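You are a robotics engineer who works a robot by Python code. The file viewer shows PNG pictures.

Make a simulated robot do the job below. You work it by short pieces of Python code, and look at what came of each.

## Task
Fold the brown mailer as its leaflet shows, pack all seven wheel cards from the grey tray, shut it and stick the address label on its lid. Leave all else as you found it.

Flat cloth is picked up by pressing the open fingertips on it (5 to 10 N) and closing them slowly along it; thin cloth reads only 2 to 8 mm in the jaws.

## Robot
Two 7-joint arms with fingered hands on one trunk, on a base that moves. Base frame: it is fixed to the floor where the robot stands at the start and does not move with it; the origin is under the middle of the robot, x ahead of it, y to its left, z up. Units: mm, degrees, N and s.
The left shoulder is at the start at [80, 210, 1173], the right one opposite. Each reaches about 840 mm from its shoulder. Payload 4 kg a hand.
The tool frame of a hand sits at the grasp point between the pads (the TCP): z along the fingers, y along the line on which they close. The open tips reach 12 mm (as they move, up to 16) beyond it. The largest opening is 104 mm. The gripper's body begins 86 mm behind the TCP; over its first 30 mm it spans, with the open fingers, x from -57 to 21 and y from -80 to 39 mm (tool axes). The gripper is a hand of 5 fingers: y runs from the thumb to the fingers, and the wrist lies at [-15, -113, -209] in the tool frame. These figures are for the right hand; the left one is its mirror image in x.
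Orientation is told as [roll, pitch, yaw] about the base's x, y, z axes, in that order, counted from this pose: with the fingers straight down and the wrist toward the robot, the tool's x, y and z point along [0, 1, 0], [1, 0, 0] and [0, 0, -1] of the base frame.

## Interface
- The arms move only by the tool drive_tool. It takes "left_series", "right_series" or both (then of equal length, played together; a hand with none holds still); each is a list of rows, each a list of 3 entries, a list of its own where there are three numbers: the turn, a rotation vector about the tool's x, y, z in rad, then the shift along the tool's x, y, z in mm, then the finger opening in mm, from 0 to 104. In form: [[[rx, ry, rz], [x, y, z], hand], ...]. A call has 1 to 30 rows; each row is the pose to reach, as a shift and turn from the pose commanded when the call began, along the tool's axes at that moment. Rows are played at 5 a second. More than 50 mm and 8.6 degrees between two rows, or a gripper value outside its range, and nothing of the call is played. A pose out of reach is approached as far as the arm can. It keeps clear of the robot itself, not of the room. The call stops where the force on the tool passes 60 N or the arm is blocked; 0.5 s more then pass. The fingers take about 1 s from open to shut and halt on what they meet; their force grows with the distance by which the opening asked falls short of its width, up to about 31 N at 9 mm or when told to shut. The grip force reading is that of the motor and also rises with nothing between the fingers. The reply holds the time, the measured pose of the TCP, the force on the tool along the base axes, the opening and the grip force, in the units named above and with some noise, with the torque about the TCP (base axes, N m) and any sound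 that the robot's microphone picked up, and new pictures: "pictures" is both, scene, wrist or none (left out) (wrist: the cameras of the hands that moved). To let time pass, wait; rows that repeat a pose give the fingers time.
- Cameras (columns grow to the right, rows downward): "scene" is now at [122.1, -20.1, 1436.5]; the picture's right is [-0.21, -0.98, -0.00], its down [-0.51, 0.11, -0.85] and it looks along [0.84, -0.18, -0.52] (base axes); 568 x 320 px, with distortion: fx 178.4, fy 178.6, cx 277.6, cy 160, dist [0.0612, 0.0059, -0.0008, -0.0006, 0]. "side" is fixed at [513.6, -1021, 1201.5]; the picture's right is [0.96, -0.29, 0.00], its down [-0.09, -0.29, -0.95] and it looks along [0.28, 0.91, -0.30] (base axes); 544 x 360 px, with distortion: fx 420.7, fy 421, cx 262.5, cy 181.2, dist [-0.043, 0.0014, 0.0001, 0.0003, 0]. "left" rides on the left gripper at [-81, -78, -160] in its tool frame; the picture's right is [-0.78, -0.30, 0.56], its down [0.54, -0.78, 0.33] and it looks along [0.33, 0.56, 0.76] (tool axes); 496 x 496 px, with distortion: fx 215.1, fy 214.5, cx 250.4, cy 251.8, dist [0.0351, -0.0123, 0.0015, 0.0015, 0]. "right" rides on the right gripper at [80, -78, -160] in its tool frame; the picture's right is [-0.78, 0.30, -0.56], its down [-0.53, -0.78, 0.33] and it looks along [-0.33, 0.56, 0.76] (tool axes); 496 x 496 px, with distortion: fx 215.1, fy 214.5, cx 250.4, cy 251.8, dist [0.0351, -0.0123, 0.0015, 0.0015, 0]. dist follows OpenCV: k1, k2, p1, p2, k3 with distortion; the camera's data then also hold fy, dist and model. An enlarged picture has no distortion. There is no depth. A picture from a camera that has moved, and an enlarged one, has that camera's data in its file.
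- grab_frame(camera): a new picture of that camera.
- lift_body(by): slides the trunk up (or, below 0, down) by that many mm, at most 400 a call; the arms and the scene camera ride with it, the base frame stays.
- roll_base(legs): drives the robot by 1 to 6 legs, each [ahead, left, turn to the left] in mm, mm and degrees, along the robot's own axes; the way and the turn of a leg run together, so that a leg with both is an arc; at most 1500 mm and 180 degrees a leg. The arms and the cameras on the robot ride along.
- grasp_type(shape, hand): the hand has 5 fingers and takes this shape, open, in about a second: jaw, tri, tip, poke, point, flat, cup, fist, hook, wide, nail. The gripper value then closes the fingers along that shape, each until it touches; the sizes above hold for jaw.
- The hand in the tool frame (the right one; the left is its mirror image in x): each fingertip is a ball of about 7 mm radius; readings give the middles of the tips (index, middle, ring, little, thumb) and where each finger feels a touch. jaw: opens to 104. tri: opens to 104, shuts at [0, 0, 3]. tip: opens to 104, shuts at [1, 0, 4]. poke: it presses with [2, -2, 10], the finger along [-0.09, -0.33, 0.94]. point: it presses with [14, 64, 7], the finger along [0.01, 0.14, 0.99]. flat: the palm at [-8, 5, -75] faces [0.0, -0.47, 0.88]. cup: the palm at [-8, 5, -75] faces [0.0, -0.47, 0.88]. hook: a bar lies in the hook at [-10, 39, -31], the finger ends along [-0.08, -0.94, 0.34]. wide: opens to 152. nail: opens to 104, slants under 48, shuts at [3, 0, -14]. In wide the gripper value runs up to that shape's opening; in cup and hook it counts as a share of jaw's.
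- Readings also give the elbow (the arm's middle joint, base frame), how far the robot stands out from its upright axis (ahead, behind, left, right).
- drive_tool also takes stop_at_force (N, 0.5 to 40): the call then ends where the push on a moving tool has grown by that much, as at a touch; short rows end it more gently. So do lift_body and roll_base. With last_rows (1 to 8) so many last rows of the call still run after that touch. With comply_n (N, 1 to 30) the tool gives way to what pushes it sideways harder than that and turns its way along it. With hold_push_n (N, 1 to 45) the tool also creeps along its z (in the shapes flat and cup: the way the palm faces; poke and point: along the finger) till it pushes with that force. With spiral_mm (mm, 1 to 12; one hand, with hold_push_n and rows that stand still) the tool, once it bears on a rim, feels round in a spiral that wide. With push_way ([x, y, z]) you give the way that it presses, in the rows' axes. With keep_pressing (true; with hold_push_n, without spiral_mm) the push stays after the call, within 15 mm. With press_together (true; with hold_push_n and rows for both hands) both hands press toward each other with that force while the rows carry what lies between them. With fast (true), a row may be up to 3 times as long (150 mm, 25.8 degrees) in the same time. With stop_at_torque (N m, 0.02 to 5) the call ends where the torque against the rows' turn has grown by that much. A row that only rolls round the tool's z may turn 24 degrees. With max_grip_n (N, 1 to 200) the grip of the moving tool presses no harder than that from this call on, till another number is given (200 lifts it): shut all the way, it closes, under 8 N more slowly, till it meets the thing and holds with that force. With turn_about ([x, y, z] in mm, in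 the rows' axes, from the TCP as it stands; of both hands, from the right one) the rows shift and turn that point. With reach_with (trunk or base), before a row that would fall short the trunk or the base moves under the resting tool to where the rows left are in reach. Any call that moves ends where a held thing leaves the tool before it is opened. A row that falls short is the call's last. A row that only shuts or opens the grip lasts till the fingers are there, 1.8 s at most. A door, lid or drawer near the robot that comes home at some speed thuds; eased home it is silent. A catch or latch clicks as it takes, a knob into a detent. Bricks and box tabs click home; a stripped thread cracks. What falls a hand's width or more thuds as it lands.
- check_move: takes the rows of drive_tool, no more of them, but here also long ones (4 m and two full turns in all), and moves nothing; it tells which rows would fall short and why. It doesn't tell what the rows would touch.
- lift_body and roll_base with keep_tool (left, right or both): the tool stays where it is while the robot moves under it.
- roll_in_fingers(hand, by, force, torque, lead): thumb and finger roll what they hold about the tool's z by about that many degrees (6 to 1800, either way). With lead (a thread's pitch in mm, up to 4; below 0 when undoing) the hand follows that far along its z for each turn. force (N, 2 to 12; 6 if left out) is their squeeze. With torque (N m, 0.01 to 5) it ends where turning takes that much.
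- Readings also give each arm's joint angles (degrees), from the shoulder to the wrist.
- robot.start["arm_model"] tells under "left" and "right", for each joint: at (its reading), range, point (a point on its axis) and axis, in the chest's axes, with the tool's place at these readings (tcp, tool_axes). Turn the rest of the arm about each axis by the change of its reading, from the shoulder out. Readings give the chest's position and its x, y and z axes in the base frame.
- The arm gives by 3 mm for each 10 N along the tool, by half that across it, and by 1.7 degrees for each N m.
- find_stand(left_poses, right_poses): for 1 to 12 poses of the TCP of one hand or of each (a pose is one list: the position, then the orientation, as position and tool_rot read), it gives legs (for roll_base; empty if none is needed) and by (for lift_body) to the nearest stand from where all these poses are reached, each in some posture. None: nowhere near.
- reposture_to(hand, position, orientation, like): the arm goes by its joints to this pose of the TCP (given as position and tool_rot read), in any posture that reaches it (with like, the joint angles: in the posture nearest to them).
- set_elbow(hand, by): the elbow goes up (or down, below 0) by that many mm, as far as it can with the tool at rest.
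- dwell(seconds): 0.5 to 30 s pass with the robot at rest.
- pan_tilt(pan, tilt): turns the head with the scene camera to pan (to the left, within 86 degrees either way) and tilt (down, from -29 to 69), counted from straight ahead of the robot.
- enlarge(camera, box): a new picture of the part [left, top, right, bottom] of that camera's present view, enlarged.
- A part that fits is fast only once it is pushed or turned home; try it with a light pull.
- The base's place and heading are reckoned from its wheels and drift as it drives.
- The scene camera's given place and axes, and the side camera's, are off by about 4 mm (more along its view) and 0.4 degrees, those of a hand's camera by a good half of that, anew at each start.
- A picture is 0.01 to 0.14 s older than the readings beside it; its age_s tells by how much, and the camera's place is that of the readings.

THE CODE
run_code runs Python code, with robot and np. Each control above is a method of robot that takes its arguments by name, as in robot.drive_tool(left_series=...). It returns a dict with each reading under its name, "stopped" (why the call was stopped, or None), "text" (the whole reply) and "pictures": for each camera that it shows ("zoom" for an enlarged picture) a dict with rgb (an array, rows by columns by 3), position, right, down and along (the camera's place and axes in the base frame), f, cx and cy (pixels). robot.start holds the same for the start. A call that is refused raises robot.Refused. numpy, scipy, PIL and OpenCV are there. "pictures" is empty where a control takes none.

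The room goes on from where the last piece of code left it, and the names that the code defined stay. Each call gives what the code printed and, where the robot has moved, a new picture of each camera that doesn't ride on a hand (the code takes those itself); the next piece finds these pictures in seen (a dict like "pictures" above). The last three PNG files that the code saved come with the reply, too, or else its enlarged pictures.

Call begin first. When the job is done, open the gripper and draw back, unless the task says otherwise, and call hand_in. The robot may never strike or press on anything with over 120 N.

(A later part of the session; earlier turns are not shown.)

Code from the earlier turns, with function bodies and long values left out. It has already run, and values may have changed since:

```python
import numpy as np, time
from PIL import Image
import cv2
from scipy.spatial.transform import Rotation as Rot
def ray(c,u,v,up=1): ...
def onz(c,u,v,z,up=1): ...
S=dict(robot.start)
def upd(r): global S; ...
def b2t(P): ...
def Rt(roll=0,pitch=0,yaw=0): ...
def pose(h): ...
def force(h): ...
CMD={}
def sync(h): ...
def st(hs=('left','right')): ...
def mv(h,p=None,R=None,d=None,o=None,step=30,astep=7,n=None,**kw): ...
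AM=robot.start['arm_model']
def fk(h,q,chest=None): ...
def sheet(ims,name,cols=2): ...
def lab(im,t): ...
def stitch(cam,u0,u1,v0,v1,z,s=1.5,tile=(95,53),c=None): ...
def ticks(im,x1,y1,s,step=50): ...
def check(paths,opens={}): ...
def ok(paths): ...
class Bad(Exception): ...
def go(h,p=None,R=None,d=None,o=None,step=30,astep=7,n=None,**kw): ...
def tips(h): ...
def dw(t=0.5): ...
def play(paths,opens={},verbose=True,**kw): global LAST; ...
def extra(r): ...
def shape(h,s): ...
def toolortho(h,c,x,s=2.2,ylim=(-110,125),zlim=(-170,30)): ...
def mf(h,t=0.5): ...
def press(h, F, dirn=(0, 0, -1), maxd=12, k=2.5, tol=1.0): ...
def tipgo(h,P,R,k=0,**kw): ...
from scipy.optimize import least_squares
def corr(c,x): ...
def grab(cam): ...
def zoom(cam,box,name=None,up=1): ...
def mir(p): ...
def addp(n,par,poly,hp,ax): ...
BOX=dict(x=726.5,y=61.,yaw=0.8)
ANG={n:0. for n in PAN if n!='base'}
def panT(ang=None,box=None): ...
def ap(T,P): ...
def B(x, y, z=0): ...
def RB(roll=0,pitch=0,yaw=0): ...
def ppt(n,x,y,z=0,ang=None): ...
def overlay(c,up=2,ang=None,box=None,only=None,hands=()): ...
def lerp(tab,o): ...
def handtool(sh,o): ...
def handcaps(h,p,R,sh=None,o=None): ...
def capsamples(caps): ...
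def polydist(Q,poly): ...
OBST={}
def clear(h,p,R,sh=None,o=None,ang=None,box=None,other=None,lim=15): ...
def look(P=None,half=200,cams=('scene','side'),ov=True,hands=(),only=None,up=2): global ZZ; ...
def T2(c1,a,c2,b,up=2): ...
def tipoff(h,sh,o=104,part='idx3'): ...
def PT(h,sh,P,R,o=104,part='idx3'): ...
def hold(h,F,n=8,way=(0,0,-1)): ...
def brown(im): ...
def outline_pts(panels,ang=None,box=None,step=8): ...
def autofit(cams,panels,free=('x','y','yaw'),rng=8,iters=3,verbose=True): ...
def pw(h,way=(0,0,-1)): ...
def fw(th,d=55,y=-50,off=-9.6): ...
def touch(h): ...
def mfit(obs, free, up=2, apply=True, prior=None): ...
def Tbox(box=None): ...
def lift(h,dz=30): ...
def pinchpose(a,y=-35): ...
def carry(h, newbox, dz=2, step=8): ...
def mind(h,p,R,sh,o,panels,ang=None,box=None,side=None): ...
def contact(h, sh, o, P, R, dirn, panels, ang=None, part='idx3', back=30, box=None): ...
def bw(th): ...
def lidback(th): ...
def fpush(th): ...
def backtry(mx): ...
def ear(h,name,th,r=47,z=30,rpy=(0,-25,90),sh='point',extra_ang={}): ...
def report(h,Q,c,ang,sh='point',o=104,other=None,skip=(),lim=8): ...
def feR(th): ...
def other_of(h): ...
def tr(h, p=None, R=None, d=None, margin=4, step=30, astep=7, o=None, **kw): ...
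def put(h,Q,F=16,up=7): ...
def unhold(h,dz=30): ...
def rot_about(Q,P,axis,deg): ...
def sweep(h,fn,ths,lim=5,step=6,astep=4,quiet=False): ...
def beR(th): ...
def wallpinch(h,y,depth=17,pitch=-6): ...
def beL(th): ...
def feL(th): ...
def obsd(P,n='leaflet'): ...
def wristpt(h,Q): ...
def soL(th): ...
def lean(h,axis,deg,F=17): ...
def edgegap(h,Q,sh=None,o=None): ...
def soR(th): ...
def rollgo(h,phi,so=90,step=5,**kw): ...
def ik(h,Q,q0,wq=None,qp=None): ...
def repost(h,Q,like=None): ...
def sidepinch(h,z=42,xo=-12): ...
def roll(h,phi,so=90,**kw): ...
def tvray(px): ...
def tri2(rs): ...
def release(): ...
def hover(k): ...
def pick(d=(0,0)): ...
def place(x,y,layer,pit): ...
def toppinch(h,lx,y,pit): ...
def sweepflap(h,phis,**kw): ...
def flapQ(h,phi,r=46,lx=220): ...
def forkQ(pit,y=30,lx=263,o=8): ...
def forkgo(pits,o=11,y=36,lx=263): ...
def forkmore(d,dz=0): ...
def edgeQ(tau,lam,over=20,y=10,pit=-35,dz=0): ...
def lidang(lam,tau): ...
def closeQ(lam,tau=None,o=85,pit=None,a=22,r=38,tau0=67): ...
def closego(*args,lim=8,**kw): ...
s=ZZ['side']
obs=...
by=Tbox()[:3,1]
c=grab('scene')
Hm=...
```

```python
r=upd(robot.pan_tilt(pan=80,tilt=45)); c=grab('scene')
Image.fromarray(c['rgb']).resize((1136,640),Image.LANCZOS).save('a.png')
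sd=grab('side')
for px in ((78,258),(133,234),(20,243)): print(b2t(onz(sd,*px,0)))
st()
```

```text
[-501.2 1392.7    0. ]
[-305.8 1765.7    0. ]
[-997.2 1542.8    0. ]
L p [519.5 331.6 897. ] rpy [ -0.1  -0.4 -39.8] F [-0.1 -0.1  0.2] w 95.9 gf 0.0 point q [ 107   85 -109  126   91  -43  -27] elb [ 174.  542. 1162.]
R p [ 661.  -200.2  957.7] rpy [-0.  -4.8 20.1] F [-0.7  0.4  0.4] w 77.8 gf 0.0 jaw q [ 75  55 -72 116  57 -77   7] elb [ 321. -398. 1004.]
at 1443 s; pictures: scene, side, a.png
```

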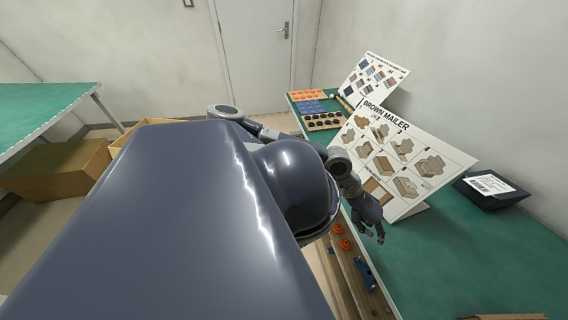

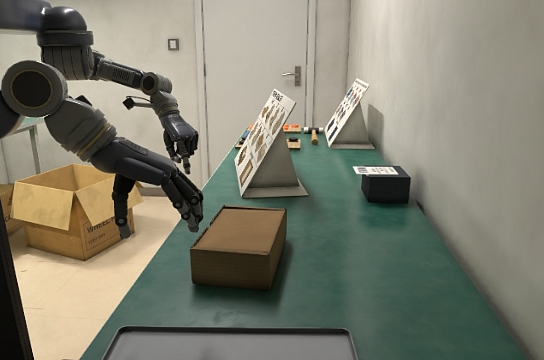

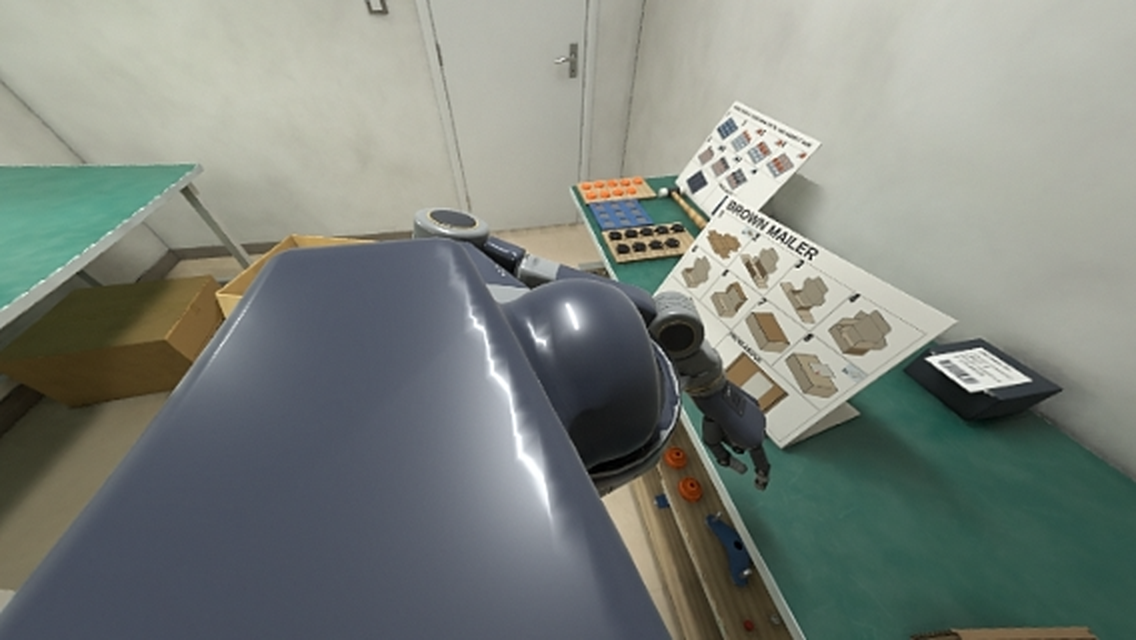

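```python
upd(robot.pan_tilt(pan=0,tilt=48))
tr('left',p=[570,290,940],R=Rt(0,0,-35))
r=upd(robot.set_elbow(hand='left',by=-200)); sync('left')
def RZ(az,el,rho):
    a,e=np.radians([az,el]); z=np.array([np.cos(e)*np.cos(a),np.cos(e)*np.sin(a),np.sin(e)]); x=np.array([-np.sin(a),np.cos(a),0.]); y=np.cross(z,x)
    return np.c_[x,y,z]@Rot.from_rotvec([0,0,np.radians(rho)]).as_matrix()
print(RZ(20,-85,0).round(2),Rt(0,-5,20).round(2),RZ(0,0,90).round(2))
W=np.array([620,-230,1090.]); WO=np.array([-15,-113,-209.])
seq=[RZ(*a) for a in ((20,-75,0),(35,-55,45),(50,-25,90),(45,-8,135),(25,0,180))]
QS=[(W-R@WO,R) for R in seq]
q=np.array(S['right_joint angles'])
for Q in QS:
    q,e=ik('right',Q,q); print(Q[0],q.round(),round(e,1),clear('right',*Q,'tri',40,other=other_of('right'),lim=40)[:2])
st()
```

```text
[[-0.3  0.9  0.1]
 [ 0.9  0.3  0. ]
 [ 0.   0.1 -1. ]] [[-0.3  0.9  0.1]
 [ 0.9  0.3  0. ]
 [ 0.   0.1 -1. ]] [[ 0.  0.  1.]
 [ 0. -1.  0.]
 [ 1.  0.  0.]]
[ 768.3 -160.1  917.4] [ 60.  50. -73.  98.  46. -57.   6.] 0.0 []
[ 818.7 -175.5  970.7] [ 53.  40. -58.  98.  26. -52.  38.] 0.0 []
[ 832.4 -152.7 1015.3] [ 45.  34. -45.  98.  28. -51.  73.] 0.0 []
[ 823.5 -154.5  992.3] [ 38.  31. -35.  98.  30. -66. 115.] 0.0 []
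[ 815.8 -155.3  977. ] [ 32.  29. -26.  98.  35. -75. 159.] 0.0 []
L p [571.7 289.6 938.8] rpy [  0.3  -0.2 -35. ] F [-0.8 -0.1 -0.2] w 95.9 gf 0.2 point q [ 89  52 -77 126  68 -83  -8] elb [264. 493. 990.]
R p [ 661.1 -200.6  957.3] rpy [-0.  -4.8 20.1] F [-0.4 -0.4 -0.5] w 77.8 gf 0.1 jaw q [ 74  55 -71 116  57 -78   8] elb [ 328. -395. 1002.]
at 1447 s; pictures: scene, side
```

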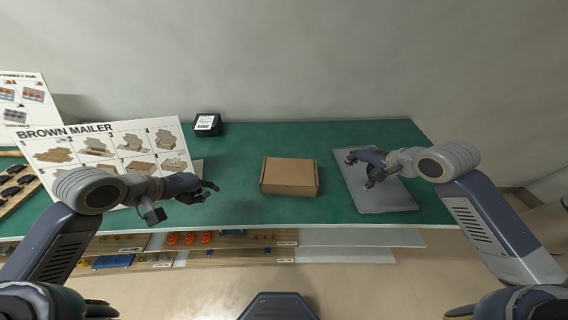

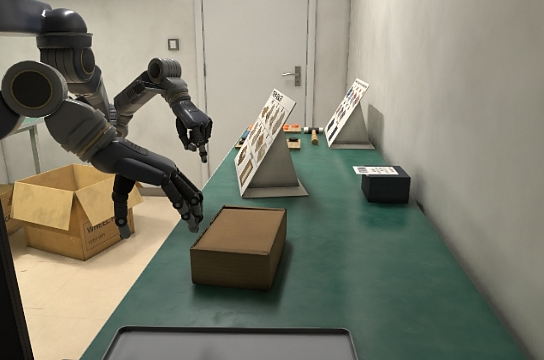

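```python
def ikc(h,Q,q0,base,qp=None,w=0.02):
    m=AM[h]; lo=np.array([r[0] for r in m['range']]); hi=np.array([r[1] for r in m['range']])
    ch=(np.array([base[0],base[1],base[3]],float),Rot.from_rotvec([0,0,np.radians(base[2])]).as_matrix()); qp=np.array(q0 if qp is None else qp,float)
    def res(q):
        p,R,_,_=fk(h,q,ch); return np.r_[p-Q[0],np.degrees(Rot.from_matrix(R@Q[1].T).as_rotvec())*3,(q-qp)*w]
    s=least_squares(res,np.clip(q0,lo+.1,hi-.1),bounds=(lo,hi)); return s.x.round(),round(np.linalg.norm(s.fun[:6]),1),fk(h,s.x,ch)[2][3].round()
OBST['stand']=(np.array([800,585,880.]),Rot.from_rotvec([0,0,np.radians(11)]).as_matrix(),np.array([45,190,80.]))
OBST['disp']=(np.array([1088.,421.,836.]),Rot.from_rotvec([0,0,np.radians(3)]).as_matrix(),np.array([58.,56.,37.]))
for az in (40,45,50):
    Q=(np.array([1012,420,874.5]),RZ(az,0,180))
    print(az,wristpt('right',Q),ikc('right',Q,[20,40,-30,60,80,-40,110],(247,321,20,1183)),clear('right',*Q,'tri',25,lim=50)[:4])
for base in ((100,51,0,1183),(100,100,0,1183),(130,0,0,1183),(110,80,-10,1183)):
    Q=(B(-45,-20,105),Rot.from_rotvec(by*np.radians(18)).as_matrix()@RZ(45+BOX['yaw']-3,0,180))
    print(base,wristpt('right',Q),ikc('right',Q,[20,40,-30,90,80,-40,110],base))
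```

```text
40 [842.3 297.1 987.5] (array([ 15.,  42., -27.,  55.,  33., -43., 160.]), np.float64(0.0), array([579., 157., 948.])) [(4.9, 'disp', 'idx3'), (18.8, 'table', 'mid1'), (19.8, 'table', 'mid2'), (25.2, 'stand', 'wrist')]
45 [853.6 282.8 987.5] (array([ 19.,  44., -31.,  53.,  43., -43., 152.]), np.float64(0.0), array([588., 146., 956.])) [(4.7, 'disp', 'idx3'), (18.8, 'table', 'mid1'), (19.8, 'table', 'mid2'), (33.5, 'stand', 'lit1')]
50 [866.2 269.5 987.5] (array([ 21.,  46., -34.,  50.,  53., -45., 143.]), np.float64(0.0), array([597., 137., 965.])) [(4.5, 'disp', 'idx3'), (18.8, 'table', 'mid1'), (19.8, 'table', 'mid2'), (33.7, 'table', 'idx1')]
(100, 51, 0, 1183) [ 571.7 -129.  1063.8] (array([ 21.,  35., -37.,  86.,  42., -77., 170.]), np.float64(0.0), array([ 322., -227.,  929.]))
(100, 100, 0, 1183) [ 571.7 -129.  1063.8] (array([ 28.,  35., -37.,  86.,  46., -80., 163.]), np.float64(0.0), array([ 312., -195.,  928.]))
(130, 0, 0, 1183) [ 571.7 -129.  1063.8] (array([  4.,  28., -22.,  91.,  31., -81., 172.]), np.float64(0.0), array([ 332., -226.,  910.]))
(110, 80, -10, 1183) [ 571.7 -129.  1063.8] (array([ 15.,  41., -42.,  79.,  48., -74., 168.]), np.float64(0.0), array([ 313., -228.,  947.]))
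at 1447 s; pictures: none, as the robot has not moved
```

```python
h='right'
tr(h,d=[60,30,10])
for Q in QS[1:4]+[(W-RZ(35,0,178)@WO,RZ(35,0,178))]: tr(h,*Q,astep=7)
shape(h,'tri'); mv(h,o=30,n=6)
st(); print(np.array(S['right_fingertips']))
r=upd(robot.roll_base(legs=[[0,0,20]])); extra(r); print(r['stopped'])
sync('left'); sync('right'); st()
print(b2t(np.r_[S['robot x, y, heading'][:2],0]),S['robot x, y, heading'][2]+22.8)
```

```text
L p [572.1 288.5 939.4] rpy [  0.2  -0.3 -35.1] F [-0.2  0.2  0.2] w 95.9 gf 0.0 point q [ 89  52 -78 126  68 -83  -8] elb [263. 495. 990.]
R p [ 802.5 -124.8  978.2] rpy [ 89.8  88.1 -55.3] F [ 0.2 -0.4  0.3] w 30.2 gf 0.2 tri q [ 32  29 -26  99  42 -78 150] elb [ 381. -235.  908.]
[[  7.5  22.2   4.3]
 [ -8.2  22.4   3.9]
 [-25.4  -7.5 -54.9]
 [-36.1  -8.4 -61.9]
 [  0.7 -23.3   2.3]]
None
L p [469.  402.3 938.6] rpy [  0.2  -0.1 -15.2] F [-0.  -0.2 -0.3] w 95.9 gf 0.0 point q [ 89  52 -78 126  68 -83  -8] elb [106. 490. 988.]
R p [826.6  90.  979.2] rpy [ 89.8  88.  -35.3] F [ 0.3 -1.  -0.1] w 30.2 gf 0.0 tri q [ 32  29 -26  99  42 -78 150] elb [ 466. -155.  906.]
[200.7  49.1   0. ] 19.900000000000002
at 1462 s; pictures: scene, side
```

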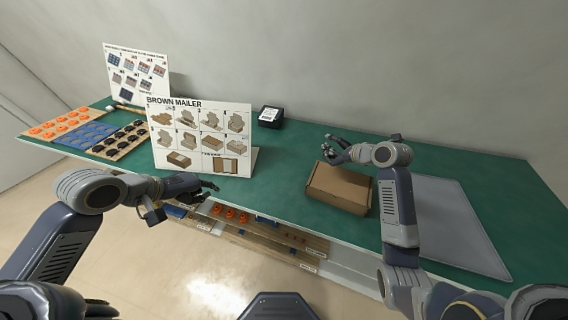

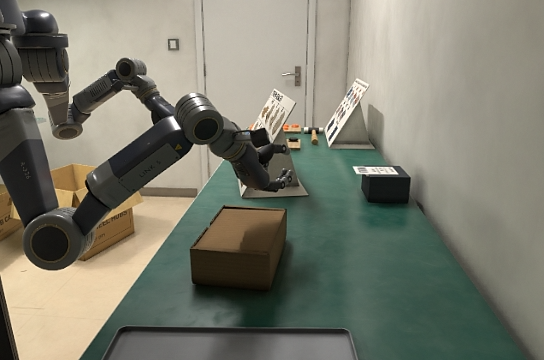

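```python
tr(h,p=[880,10,990],R=RZ(48,0,180))
st(['right'])
def rollto(u,v,hd=None):
    p=b2t(np.r_[S['robot x, y, heading'][:2],0]); th=np.radians(S['robot x, y, heading'][2]+22.8); d=np.array([u,v])-p[:2]
    legs=[[float(d[0]*np.cos(th)+d[1]*np.sin(th)),float(-d[0]*np.sin(th)+d[1]*np.cos(th)),0]]
    if hd is not None: legs.append([0,0,float(hd-np.degrees(th))])
    r=upd(robot.roll_base(legs=legs)); extra(r); print(r['stopped']); sync('left'); sync('right')
    print('base',b2t(np.r_[S['robot x, y, heading'][:2],0]),S['robot x, y, heading'][2]+22.8)
rollto(247,321)
st()
look(np.array([1020,420,870.]),110,cams=('scene','side','right'),ov=False)
```

```text
R p [879.2   8.8 989.5] rpy [ -18.2   89.9 -150.2] F [-0.2 -0.2 -0.1] w 30.2 gf 0.0 tri q [ 36  35 -20  91  45 -80 146] elb [ 492. -170.  921.]
None
base [243.  320.2   0. ] 19.7
L p [516.8 672.1 938.8] rpy [  0.3  -0.2 -15.3] F [ 0.4 -0.5  1. ] w 95.9 gf 0.0 point q [ 89  52 -78 126  68 -83  -8] elb [158. 758. 989.]
code177:10: UserWarning: Gimbal lock detected. Setting third angle to zero since it is not possible to uniquely determine all angles.
  st()
R p [927.8 280.1 990.1] rpy [132.1  90.    0. ] F [-0.   0.1  0. ] w 30.2 gf 0.0 tri q [ 36  35 -20  91  45 -80 147] elb [537. 100. 923.]
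at 1466 s; pictures: scene, side, a.png, b.png, c.png
```

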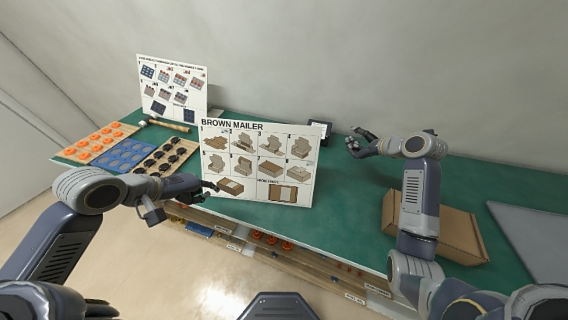

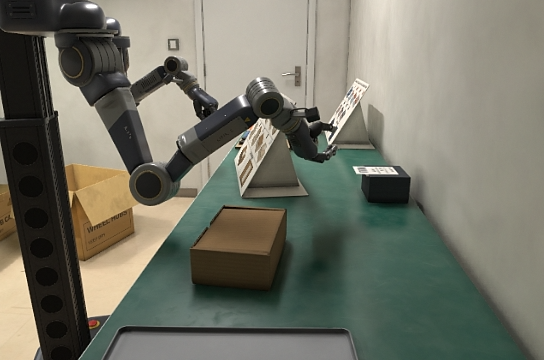

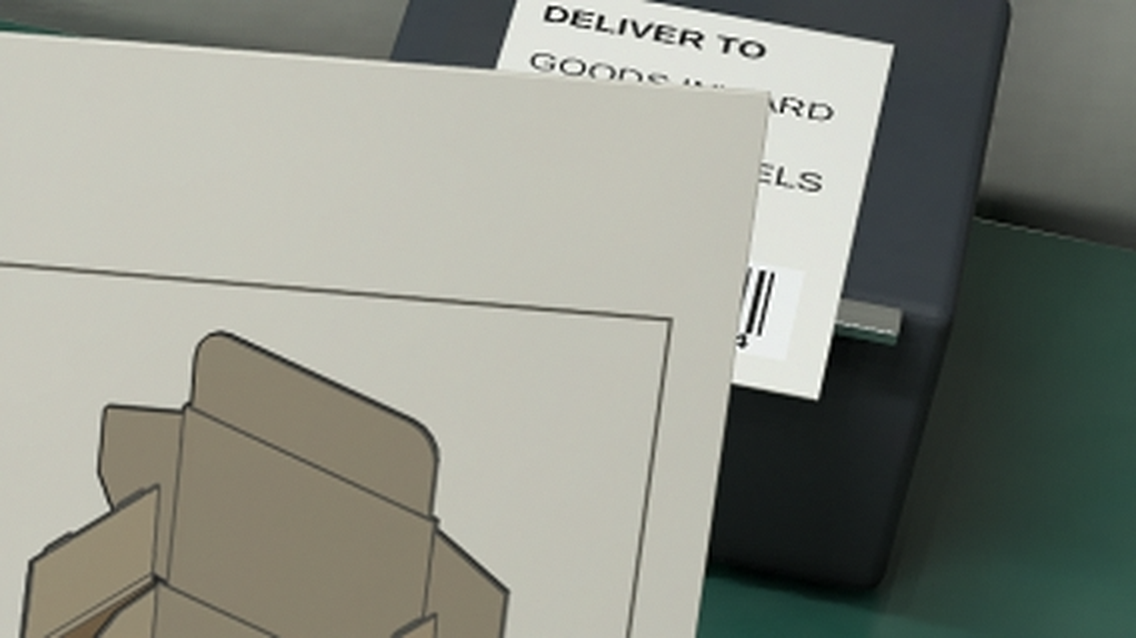

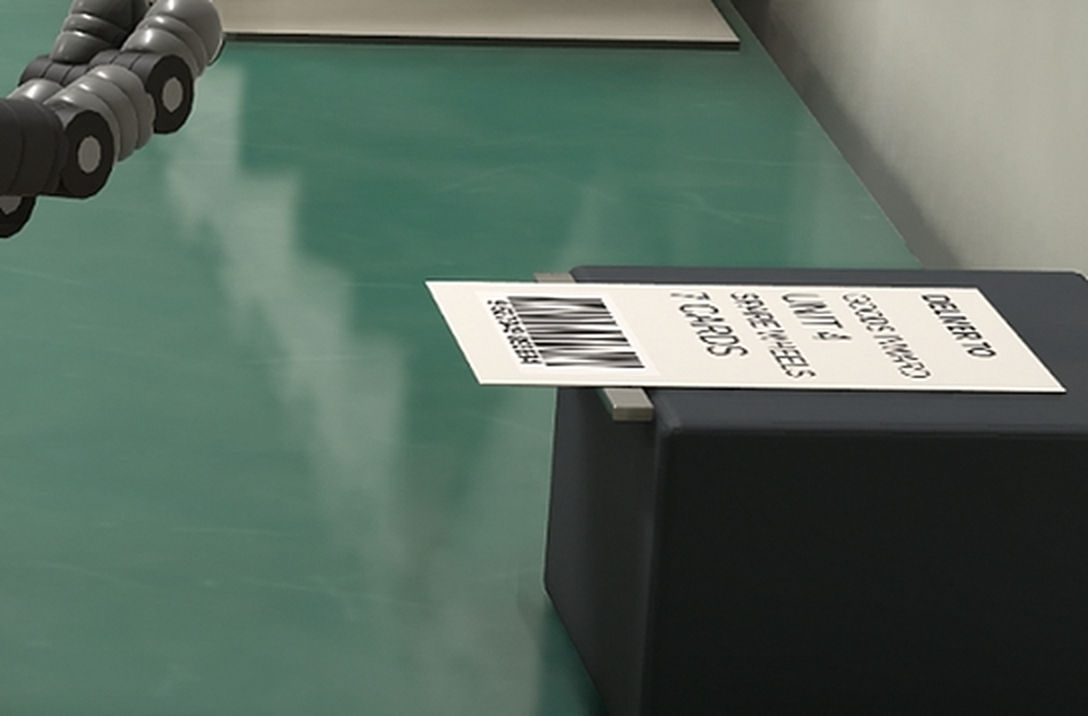

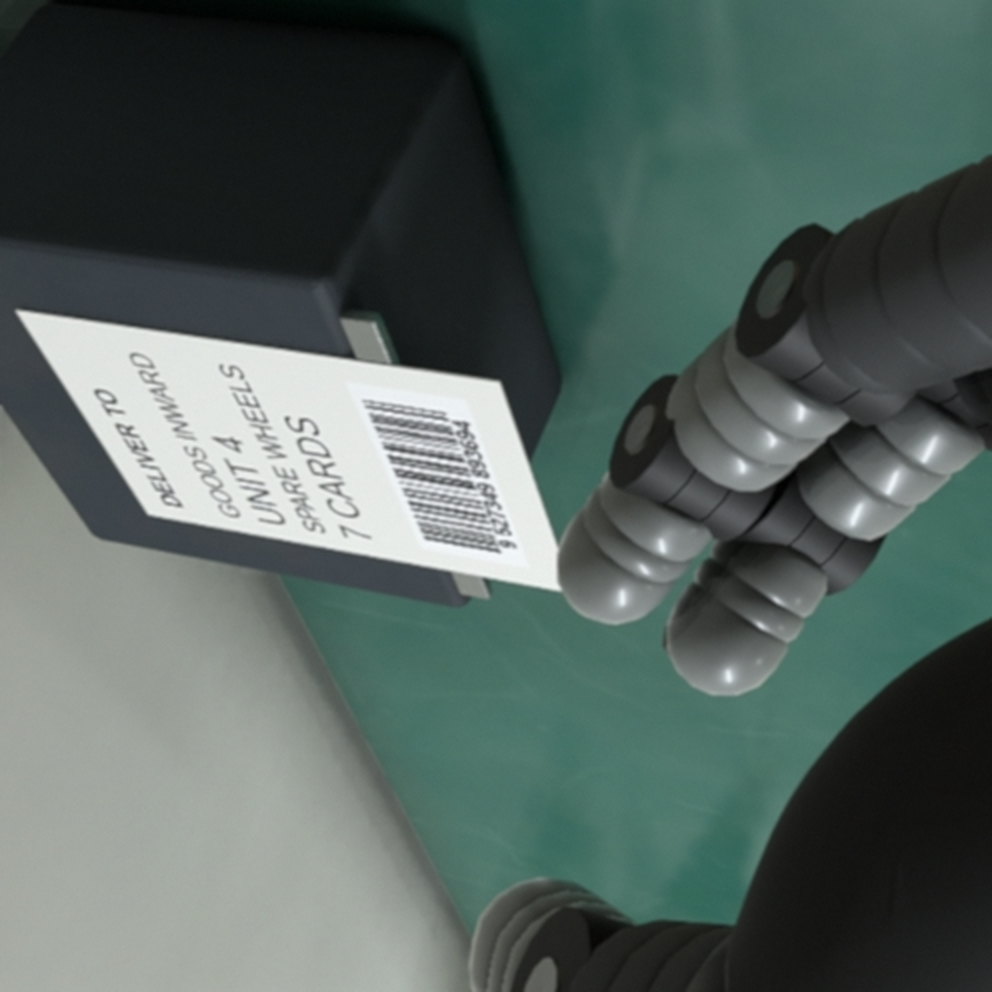

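```python
import warnings; warnings.filterwarnings('ignore')
c,s,w=ZZ['scene'],ZZ['side'],ZZ['right']
LP={'NR':((819,400),(480,383),(501,381)),'FR':((893,45),(1066,391),(16,310)),'NL':(None,(426,281),(560,591)),'FL':(None,(977,288),(148,514)),'bar':((897,335),(613,407),(376,321))}
for k,(a,b,d) in LP.items():
    print(k,'side',b2t(onz(s,*b,874.4,up=2)),'wrist',b2t(onz(w,*d,874.4,up=2)),'scene',None if a is None else b2t(onz(c,*a,874.4,up=2)),
          None if a is None else tri2([ray(c,*a,up=2),ray(w,*d,up=2)]),None if a is None else tri2([ray(c,*a,up=2),ray(s,*b,up=2)]))
look(pose('right')[0],80,cams=('side','scene'),ov=False,hands=('right',))
```

```text
NR side [1004.4  384.4  874.4] wrist [1006.4  370.9  874.4] scene [1004.9  371.1  874.4] (array([1006.3,  371.2,  873.8]), [0.4, 0.4]) (array([1002.4,  371.2,  877.6]), [0.8, 0.8])
FR side [1119.1  390.3  874.4] wrist [1121.1  376.3  874.4] scene [1119.2  376.2  874.4] (array([1120.7,  376.2,  874. ]), [0.6, 0.6]) (array([1115.7,  376.2,  877.8]), [0.8, 0.8])
NL side [1000.7  460.7  874.4] wrist [1007.   447.6  874.4] scene None None None
FL side [1115.5  466.5  874.4] wrist [1118.1  452.1  874.4] scene None None None
bar side [1028.7  370.1  874.4] wrist [1030.3  358.7  874.4] scene [1028.6  360.4  874.4] (array([1031.3,  360.5,  872.7]), [0.3, 0.3]) (array([1026.9,  360.5,  876.7]), [0.7, 0.7])
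at 1466 s; pictures: a.png, b.png
```

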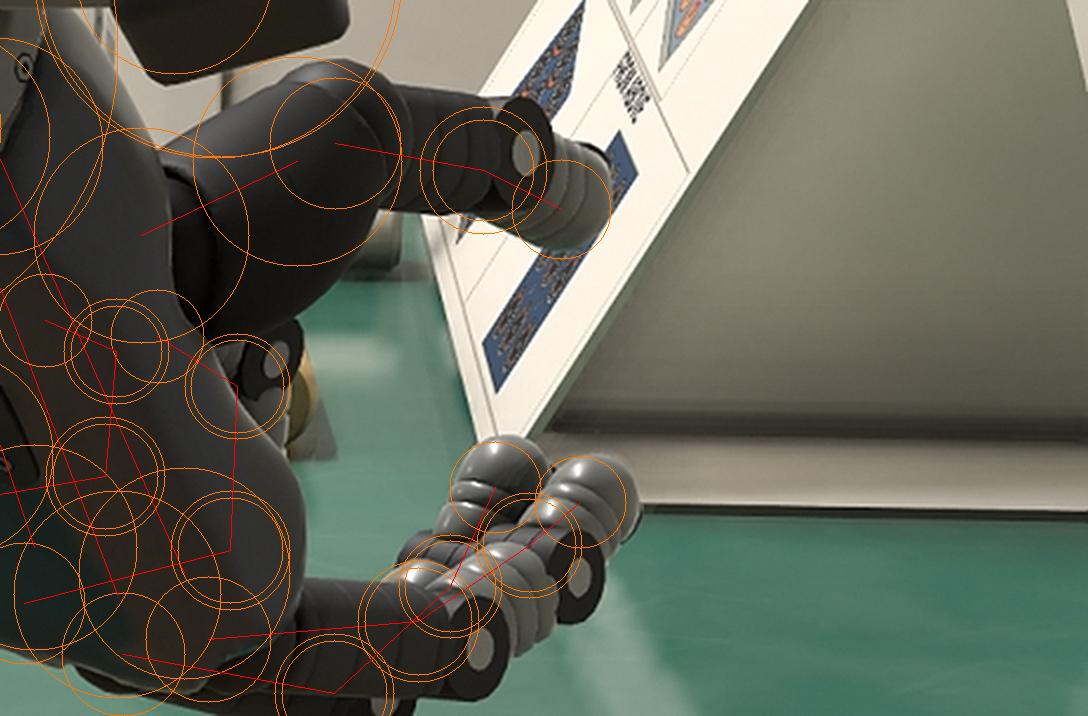

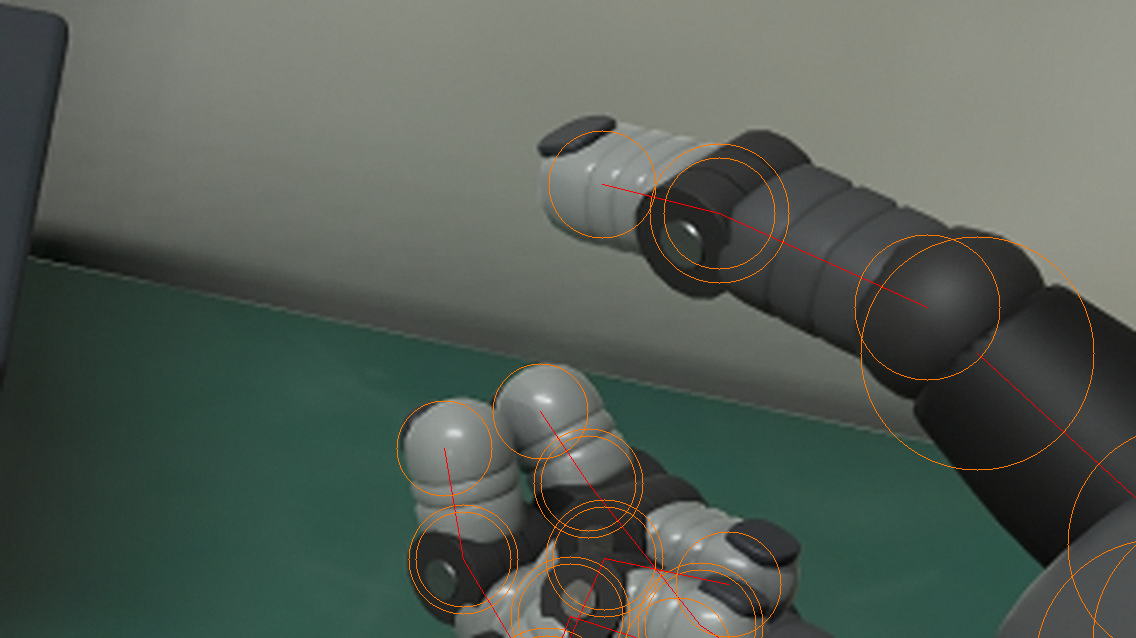

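```python
cs=grab('scene'); print('leaflet br',b2t(onz(cs,311,207.5,801)),'tr',b2t(onz(cs,327,126,1065)))
LA=np.array([np.cos(np.radians(2.7)),np.sin(np.radians(2.7)),0]); LL=np.array([-LA[1],LA[0],0])
NRc=np.array([1005.5,371.2,875.3])
RP=RZ(43,0,180); PP=NRc+30*LL+7*LA
for d in (30,0): print(clear(h,PP-d*LA,RP,'tri',30,lim=60)[:6])
tr(h,p=PP-35*LA+[0,-45,60],R=RP,step=20); st([h])
tr(h,p=PP-32*LA+[0,-10,0],step=12); st([h])
look(PP,70,cams=('side','right'),ov=False,hands=('right',))
```

```text
leaflet br [689.8 351.3 801. ] tr [ 843.6  370.5 1065. ]
[(18.1, 'table', 'mid1'), (19.1, 'table', 'mid2'), (20.2, 'stand', 'lit1'), (32.3, 'table', 'mid3'), (32.8, 'table', 'idx1'), (33.8, 'table', 'idx2')]
[(6.6, 'disp', 'idx3'), (18.1, 'table', 'mid1'), (19.1, 'table', 'mid2'), (32.3, 'table', 'mid3'), (32.8, 'table', 'idx1'), (33.8, 'table', 'idx2')]
R p [974.1 353.8 934.3] rpy [122.3  89.8 -14.4] F [ 0.3 -1.1  0.1] w 30.2 gf 0.2 tri q [ 24  36 -22  77  36 -62 154] elb [550. 130. 925.]
R p [978.  390.6 874.1] rpy [125.4  89.8 -11.3] F [ 0.   0.2 -0.3] w 30.2 gf 0.0 tri q [ 20  34 -24  68  35 -50 153] elb [543. 142. 920.]
at 1469 s; pictures: scene, side, a.png, b.png
```

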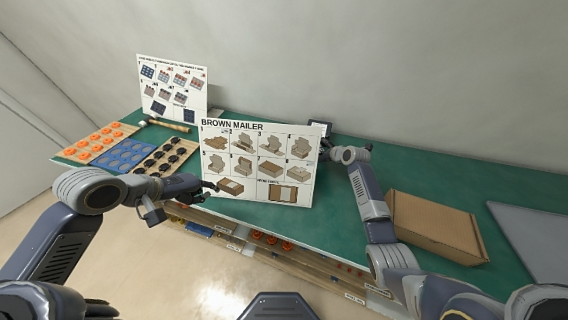

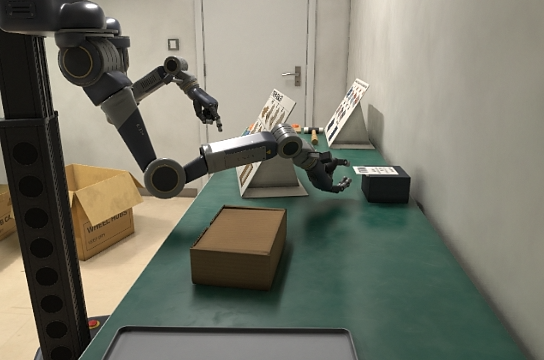

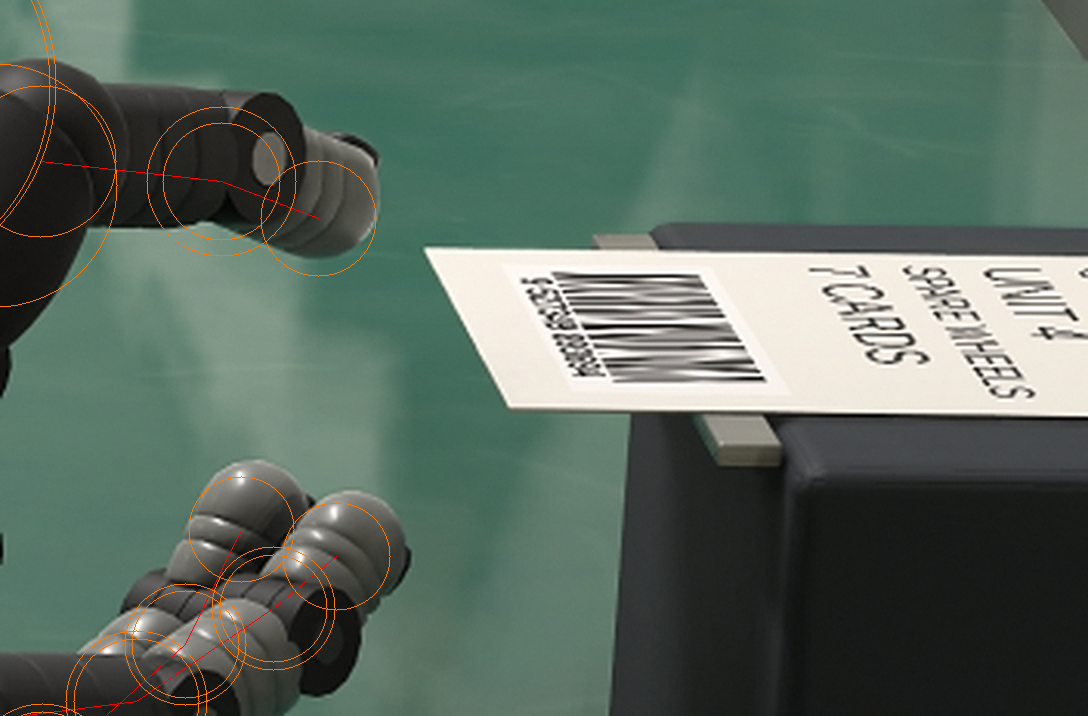

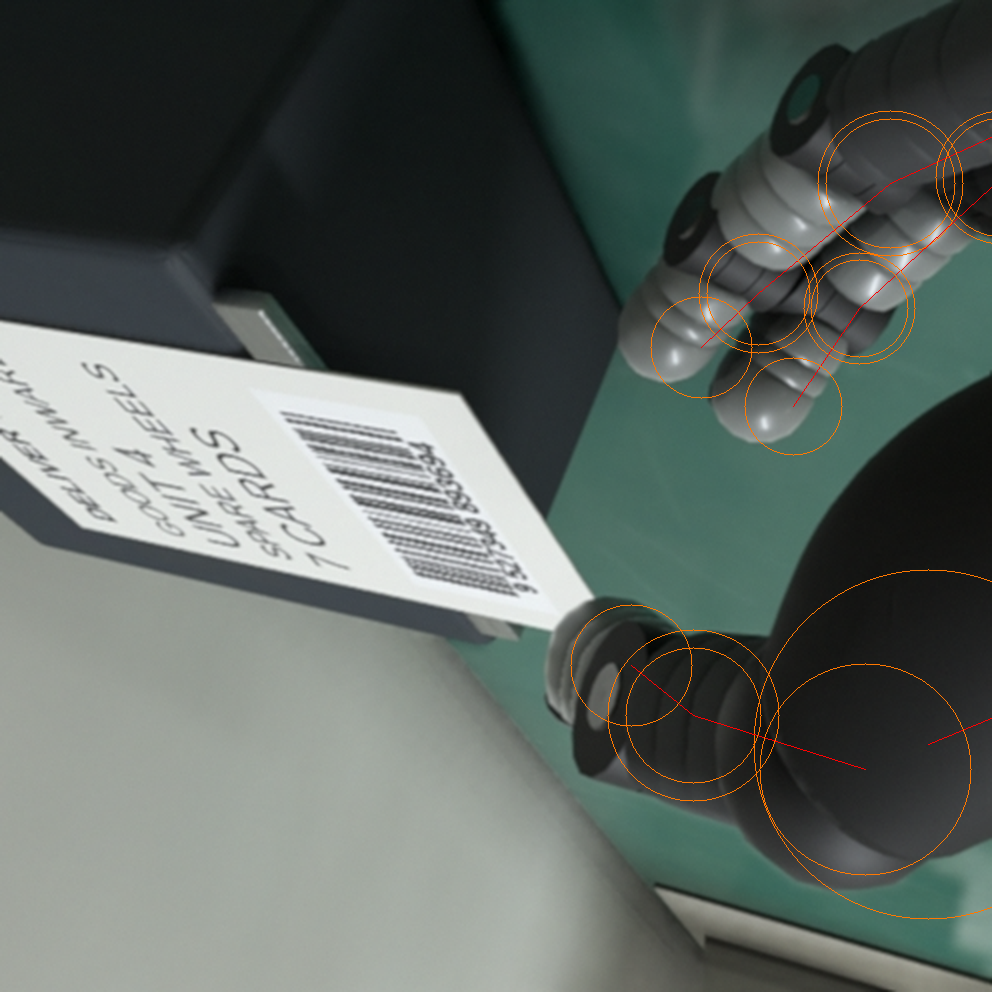

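```python
for k in ('leaflet','stand','disp'): OBST[k]=(OBST[k][0]+[3,-14,0],)+OBST[k][1:]
PP=NRc+30*LL+9.5*LA; PP[2]=874.6
go(h,p=PP-12*LA,step=5,o=16); print(force(h),touch(h))
go(h,p=PP,step=3); print(force(h),touch(h),pose(h)[0]-PP,S['right_gripper_width'],np.array(S['right_fingertips'])[[0,1,4]].ravel())
look(PP,55,cams=('side','right'),ov=False)
```

```text
[-0.2  0.   0.2] []
[-0.   0.3 -0.2] [] [0.2 0.6 0.8] 15.5 [  9.   15.2   4.1  -8.9  14.8   4.   -0.3 -16.3   3.4]
at 1472 s; pictures: scene, side, a.png, b.png
```

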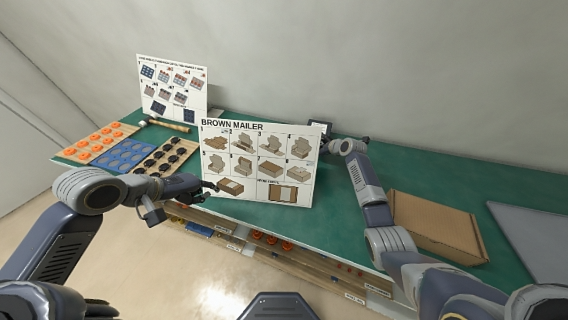

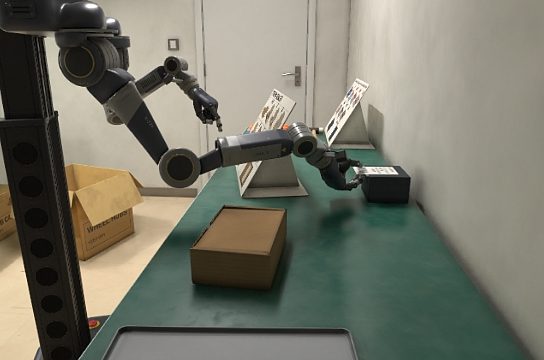

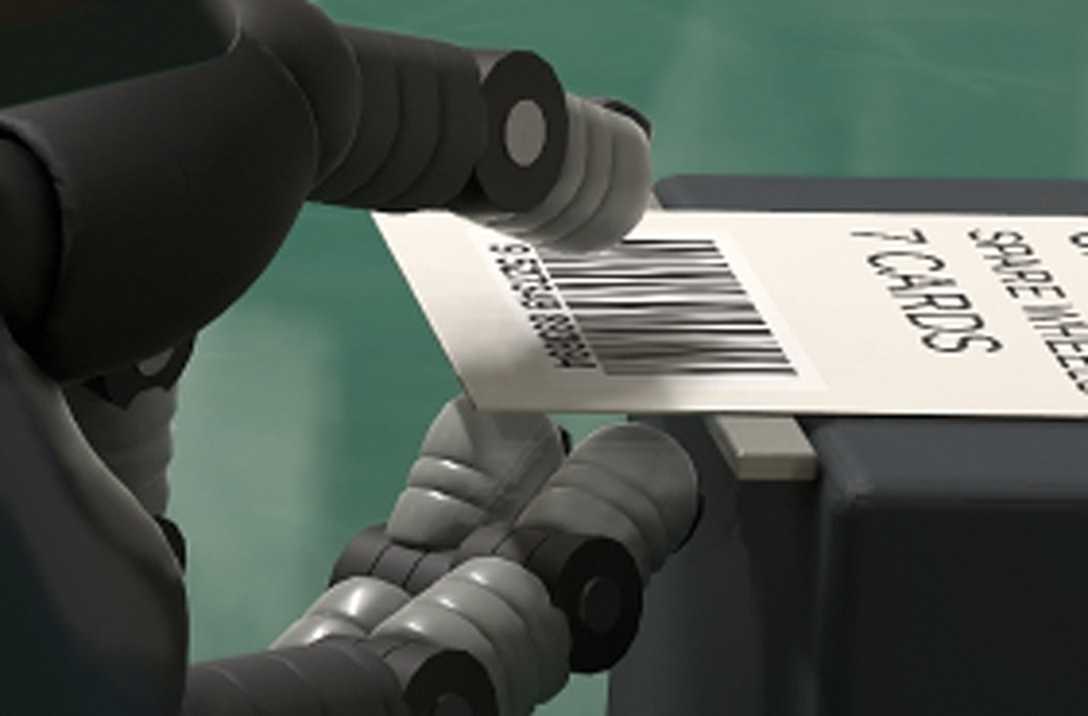

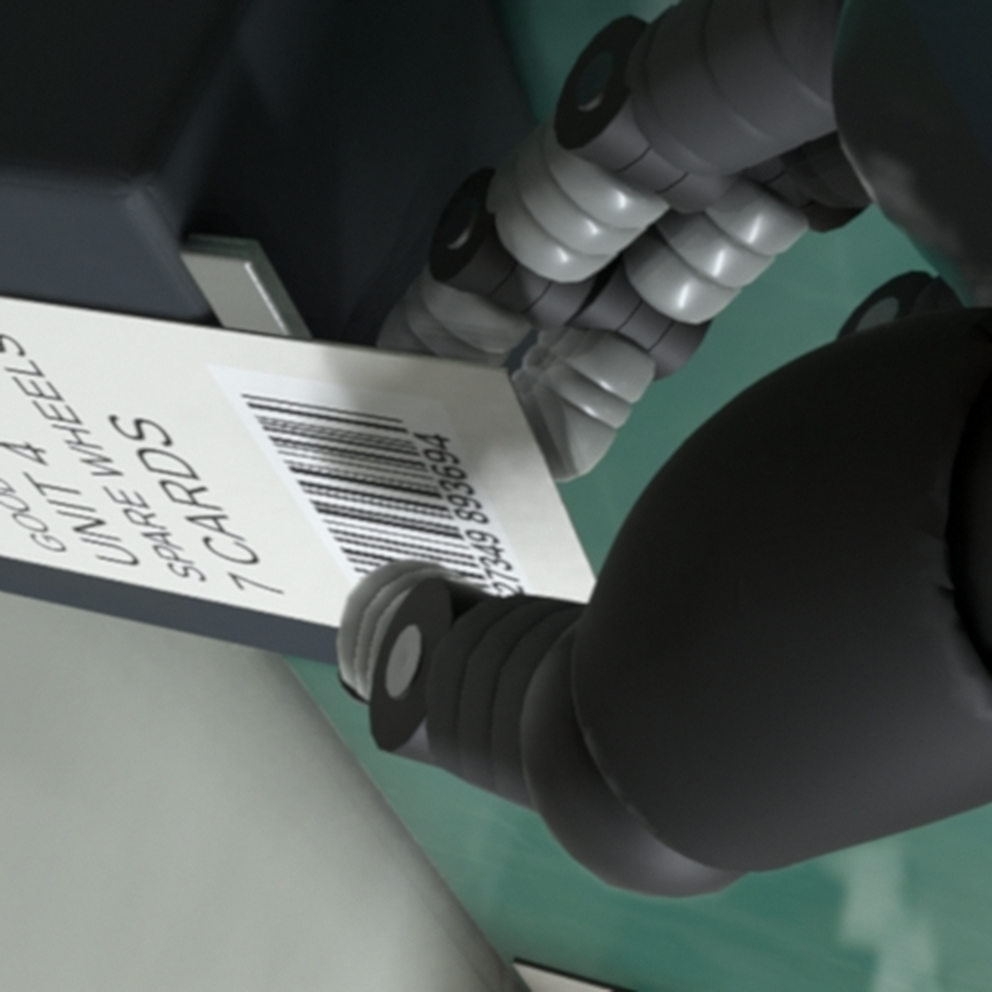

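```python
go(h,d=-2.5*LA,n=2)
play({h:[CMD[h]]*8},{h:[12,9,6,3,0,0,0,0]},max_grip_n=8)
print(S['right_gripper_width'],S['right_finger_force'],force(h),touch(h),np.array(S['right_fingertips'])[[0,1,4]].ravel())
look(PP+30*LA,80,cams=('side','right'),ov=False)
```

```text
8.6 8.0 [-0.4  1.   2.1] ['idx', 'thumb'] [ 7.8  7.   1.6 -8.8  8.8  1.7  0.1 -5.6  1.1]
at 1475 s; pictures: scene, side, a.png, b.png
```

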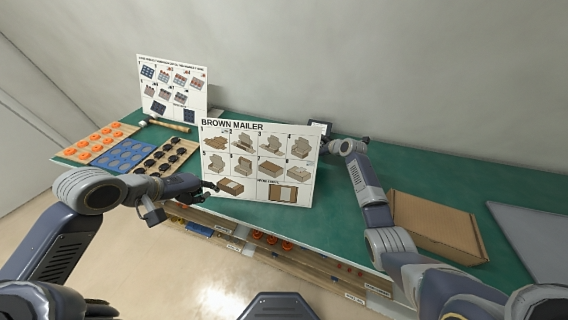

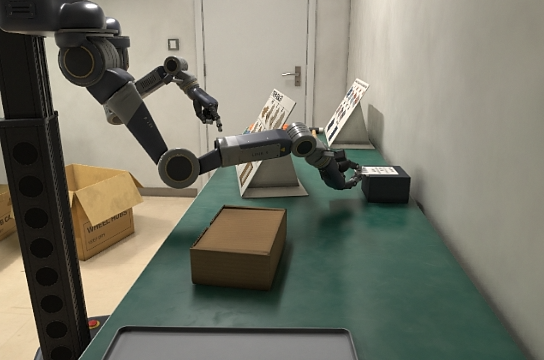

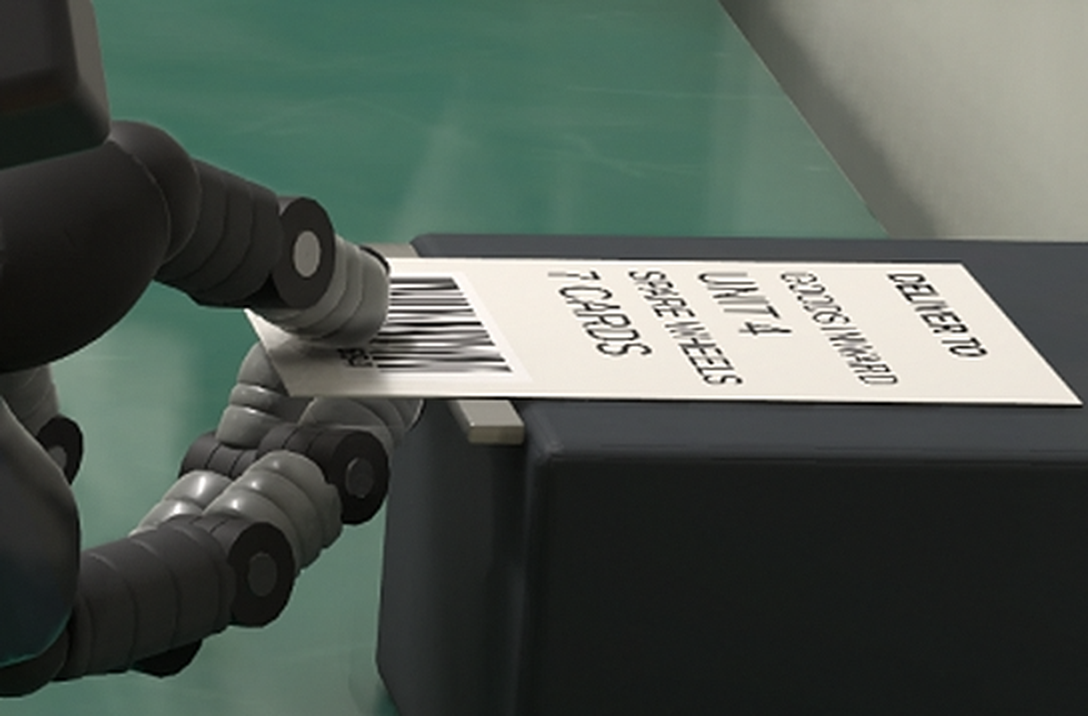

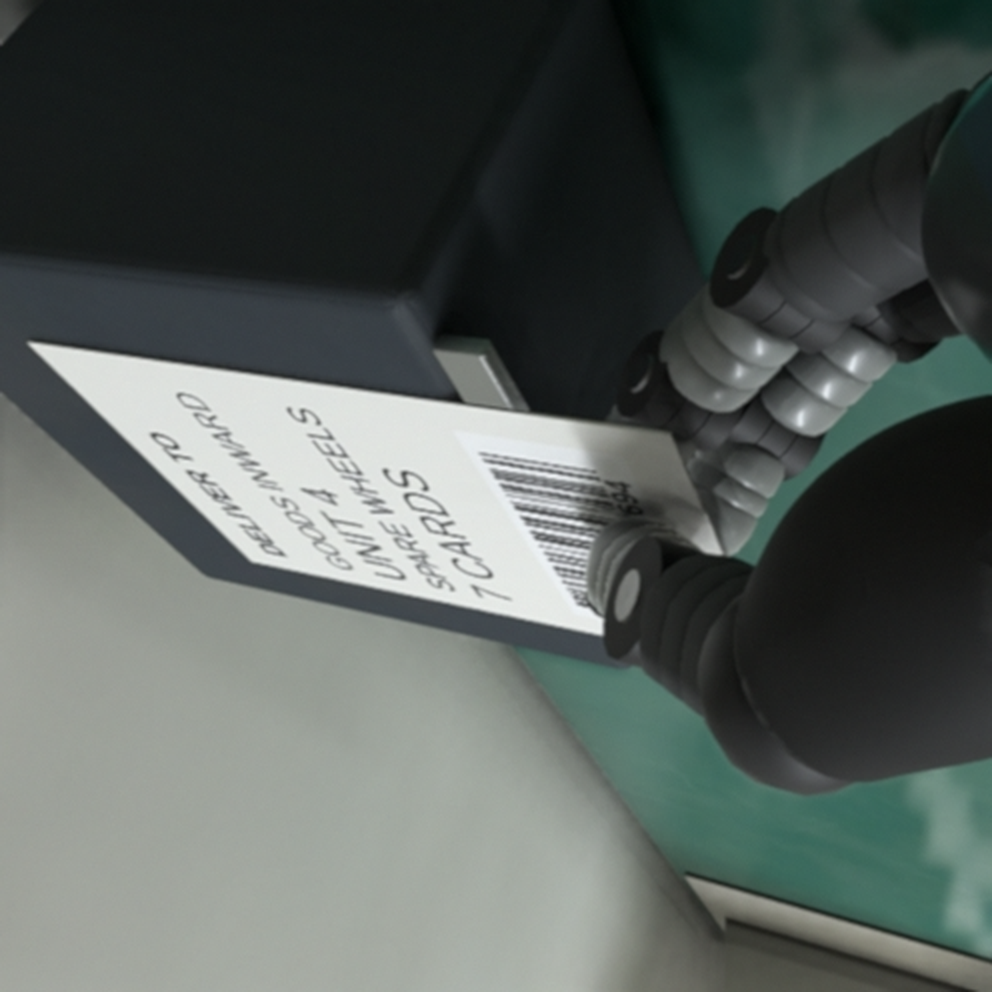

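```python
play({h:[CMD[h]]*3},max_grip_n=11)
print(S['right_gripper_width'],S['right_finger_force'],force(h),touch(h),np.array(S['right_fingertips'])[[0,1,4]].ravel())
for d in (2,2,3,4):
    go(h,d=-d*LA+[0,0,0.4*d],step=1.5); print(force(h),touch(h),S['right_gripper_width'])
    if np.linalg.norm(force(h))>6: break
look(PP+30*LA,80,cams=('side','right'),ov=False)
```

```text
5.1 11.1 [-0.4  0.   3.9] ['idx', 'mid', 'thumb'] [ 8.3  6.4  2.6 -8.9  6.5  2.7 -0.1 -4.6  1. ]
[3.1 1.9 2.1] ['idx', 'mid', 'thumb'] 3.6
[5.5 1.1 1.6] ['idx', 'mid', 'thumb'] 2.7
[ 6.7 -0.3  0.3] ['idx', 'mid', 'thumb'] 2.6
at 1478 s; pictures: scene, side, a.png, b.png
```

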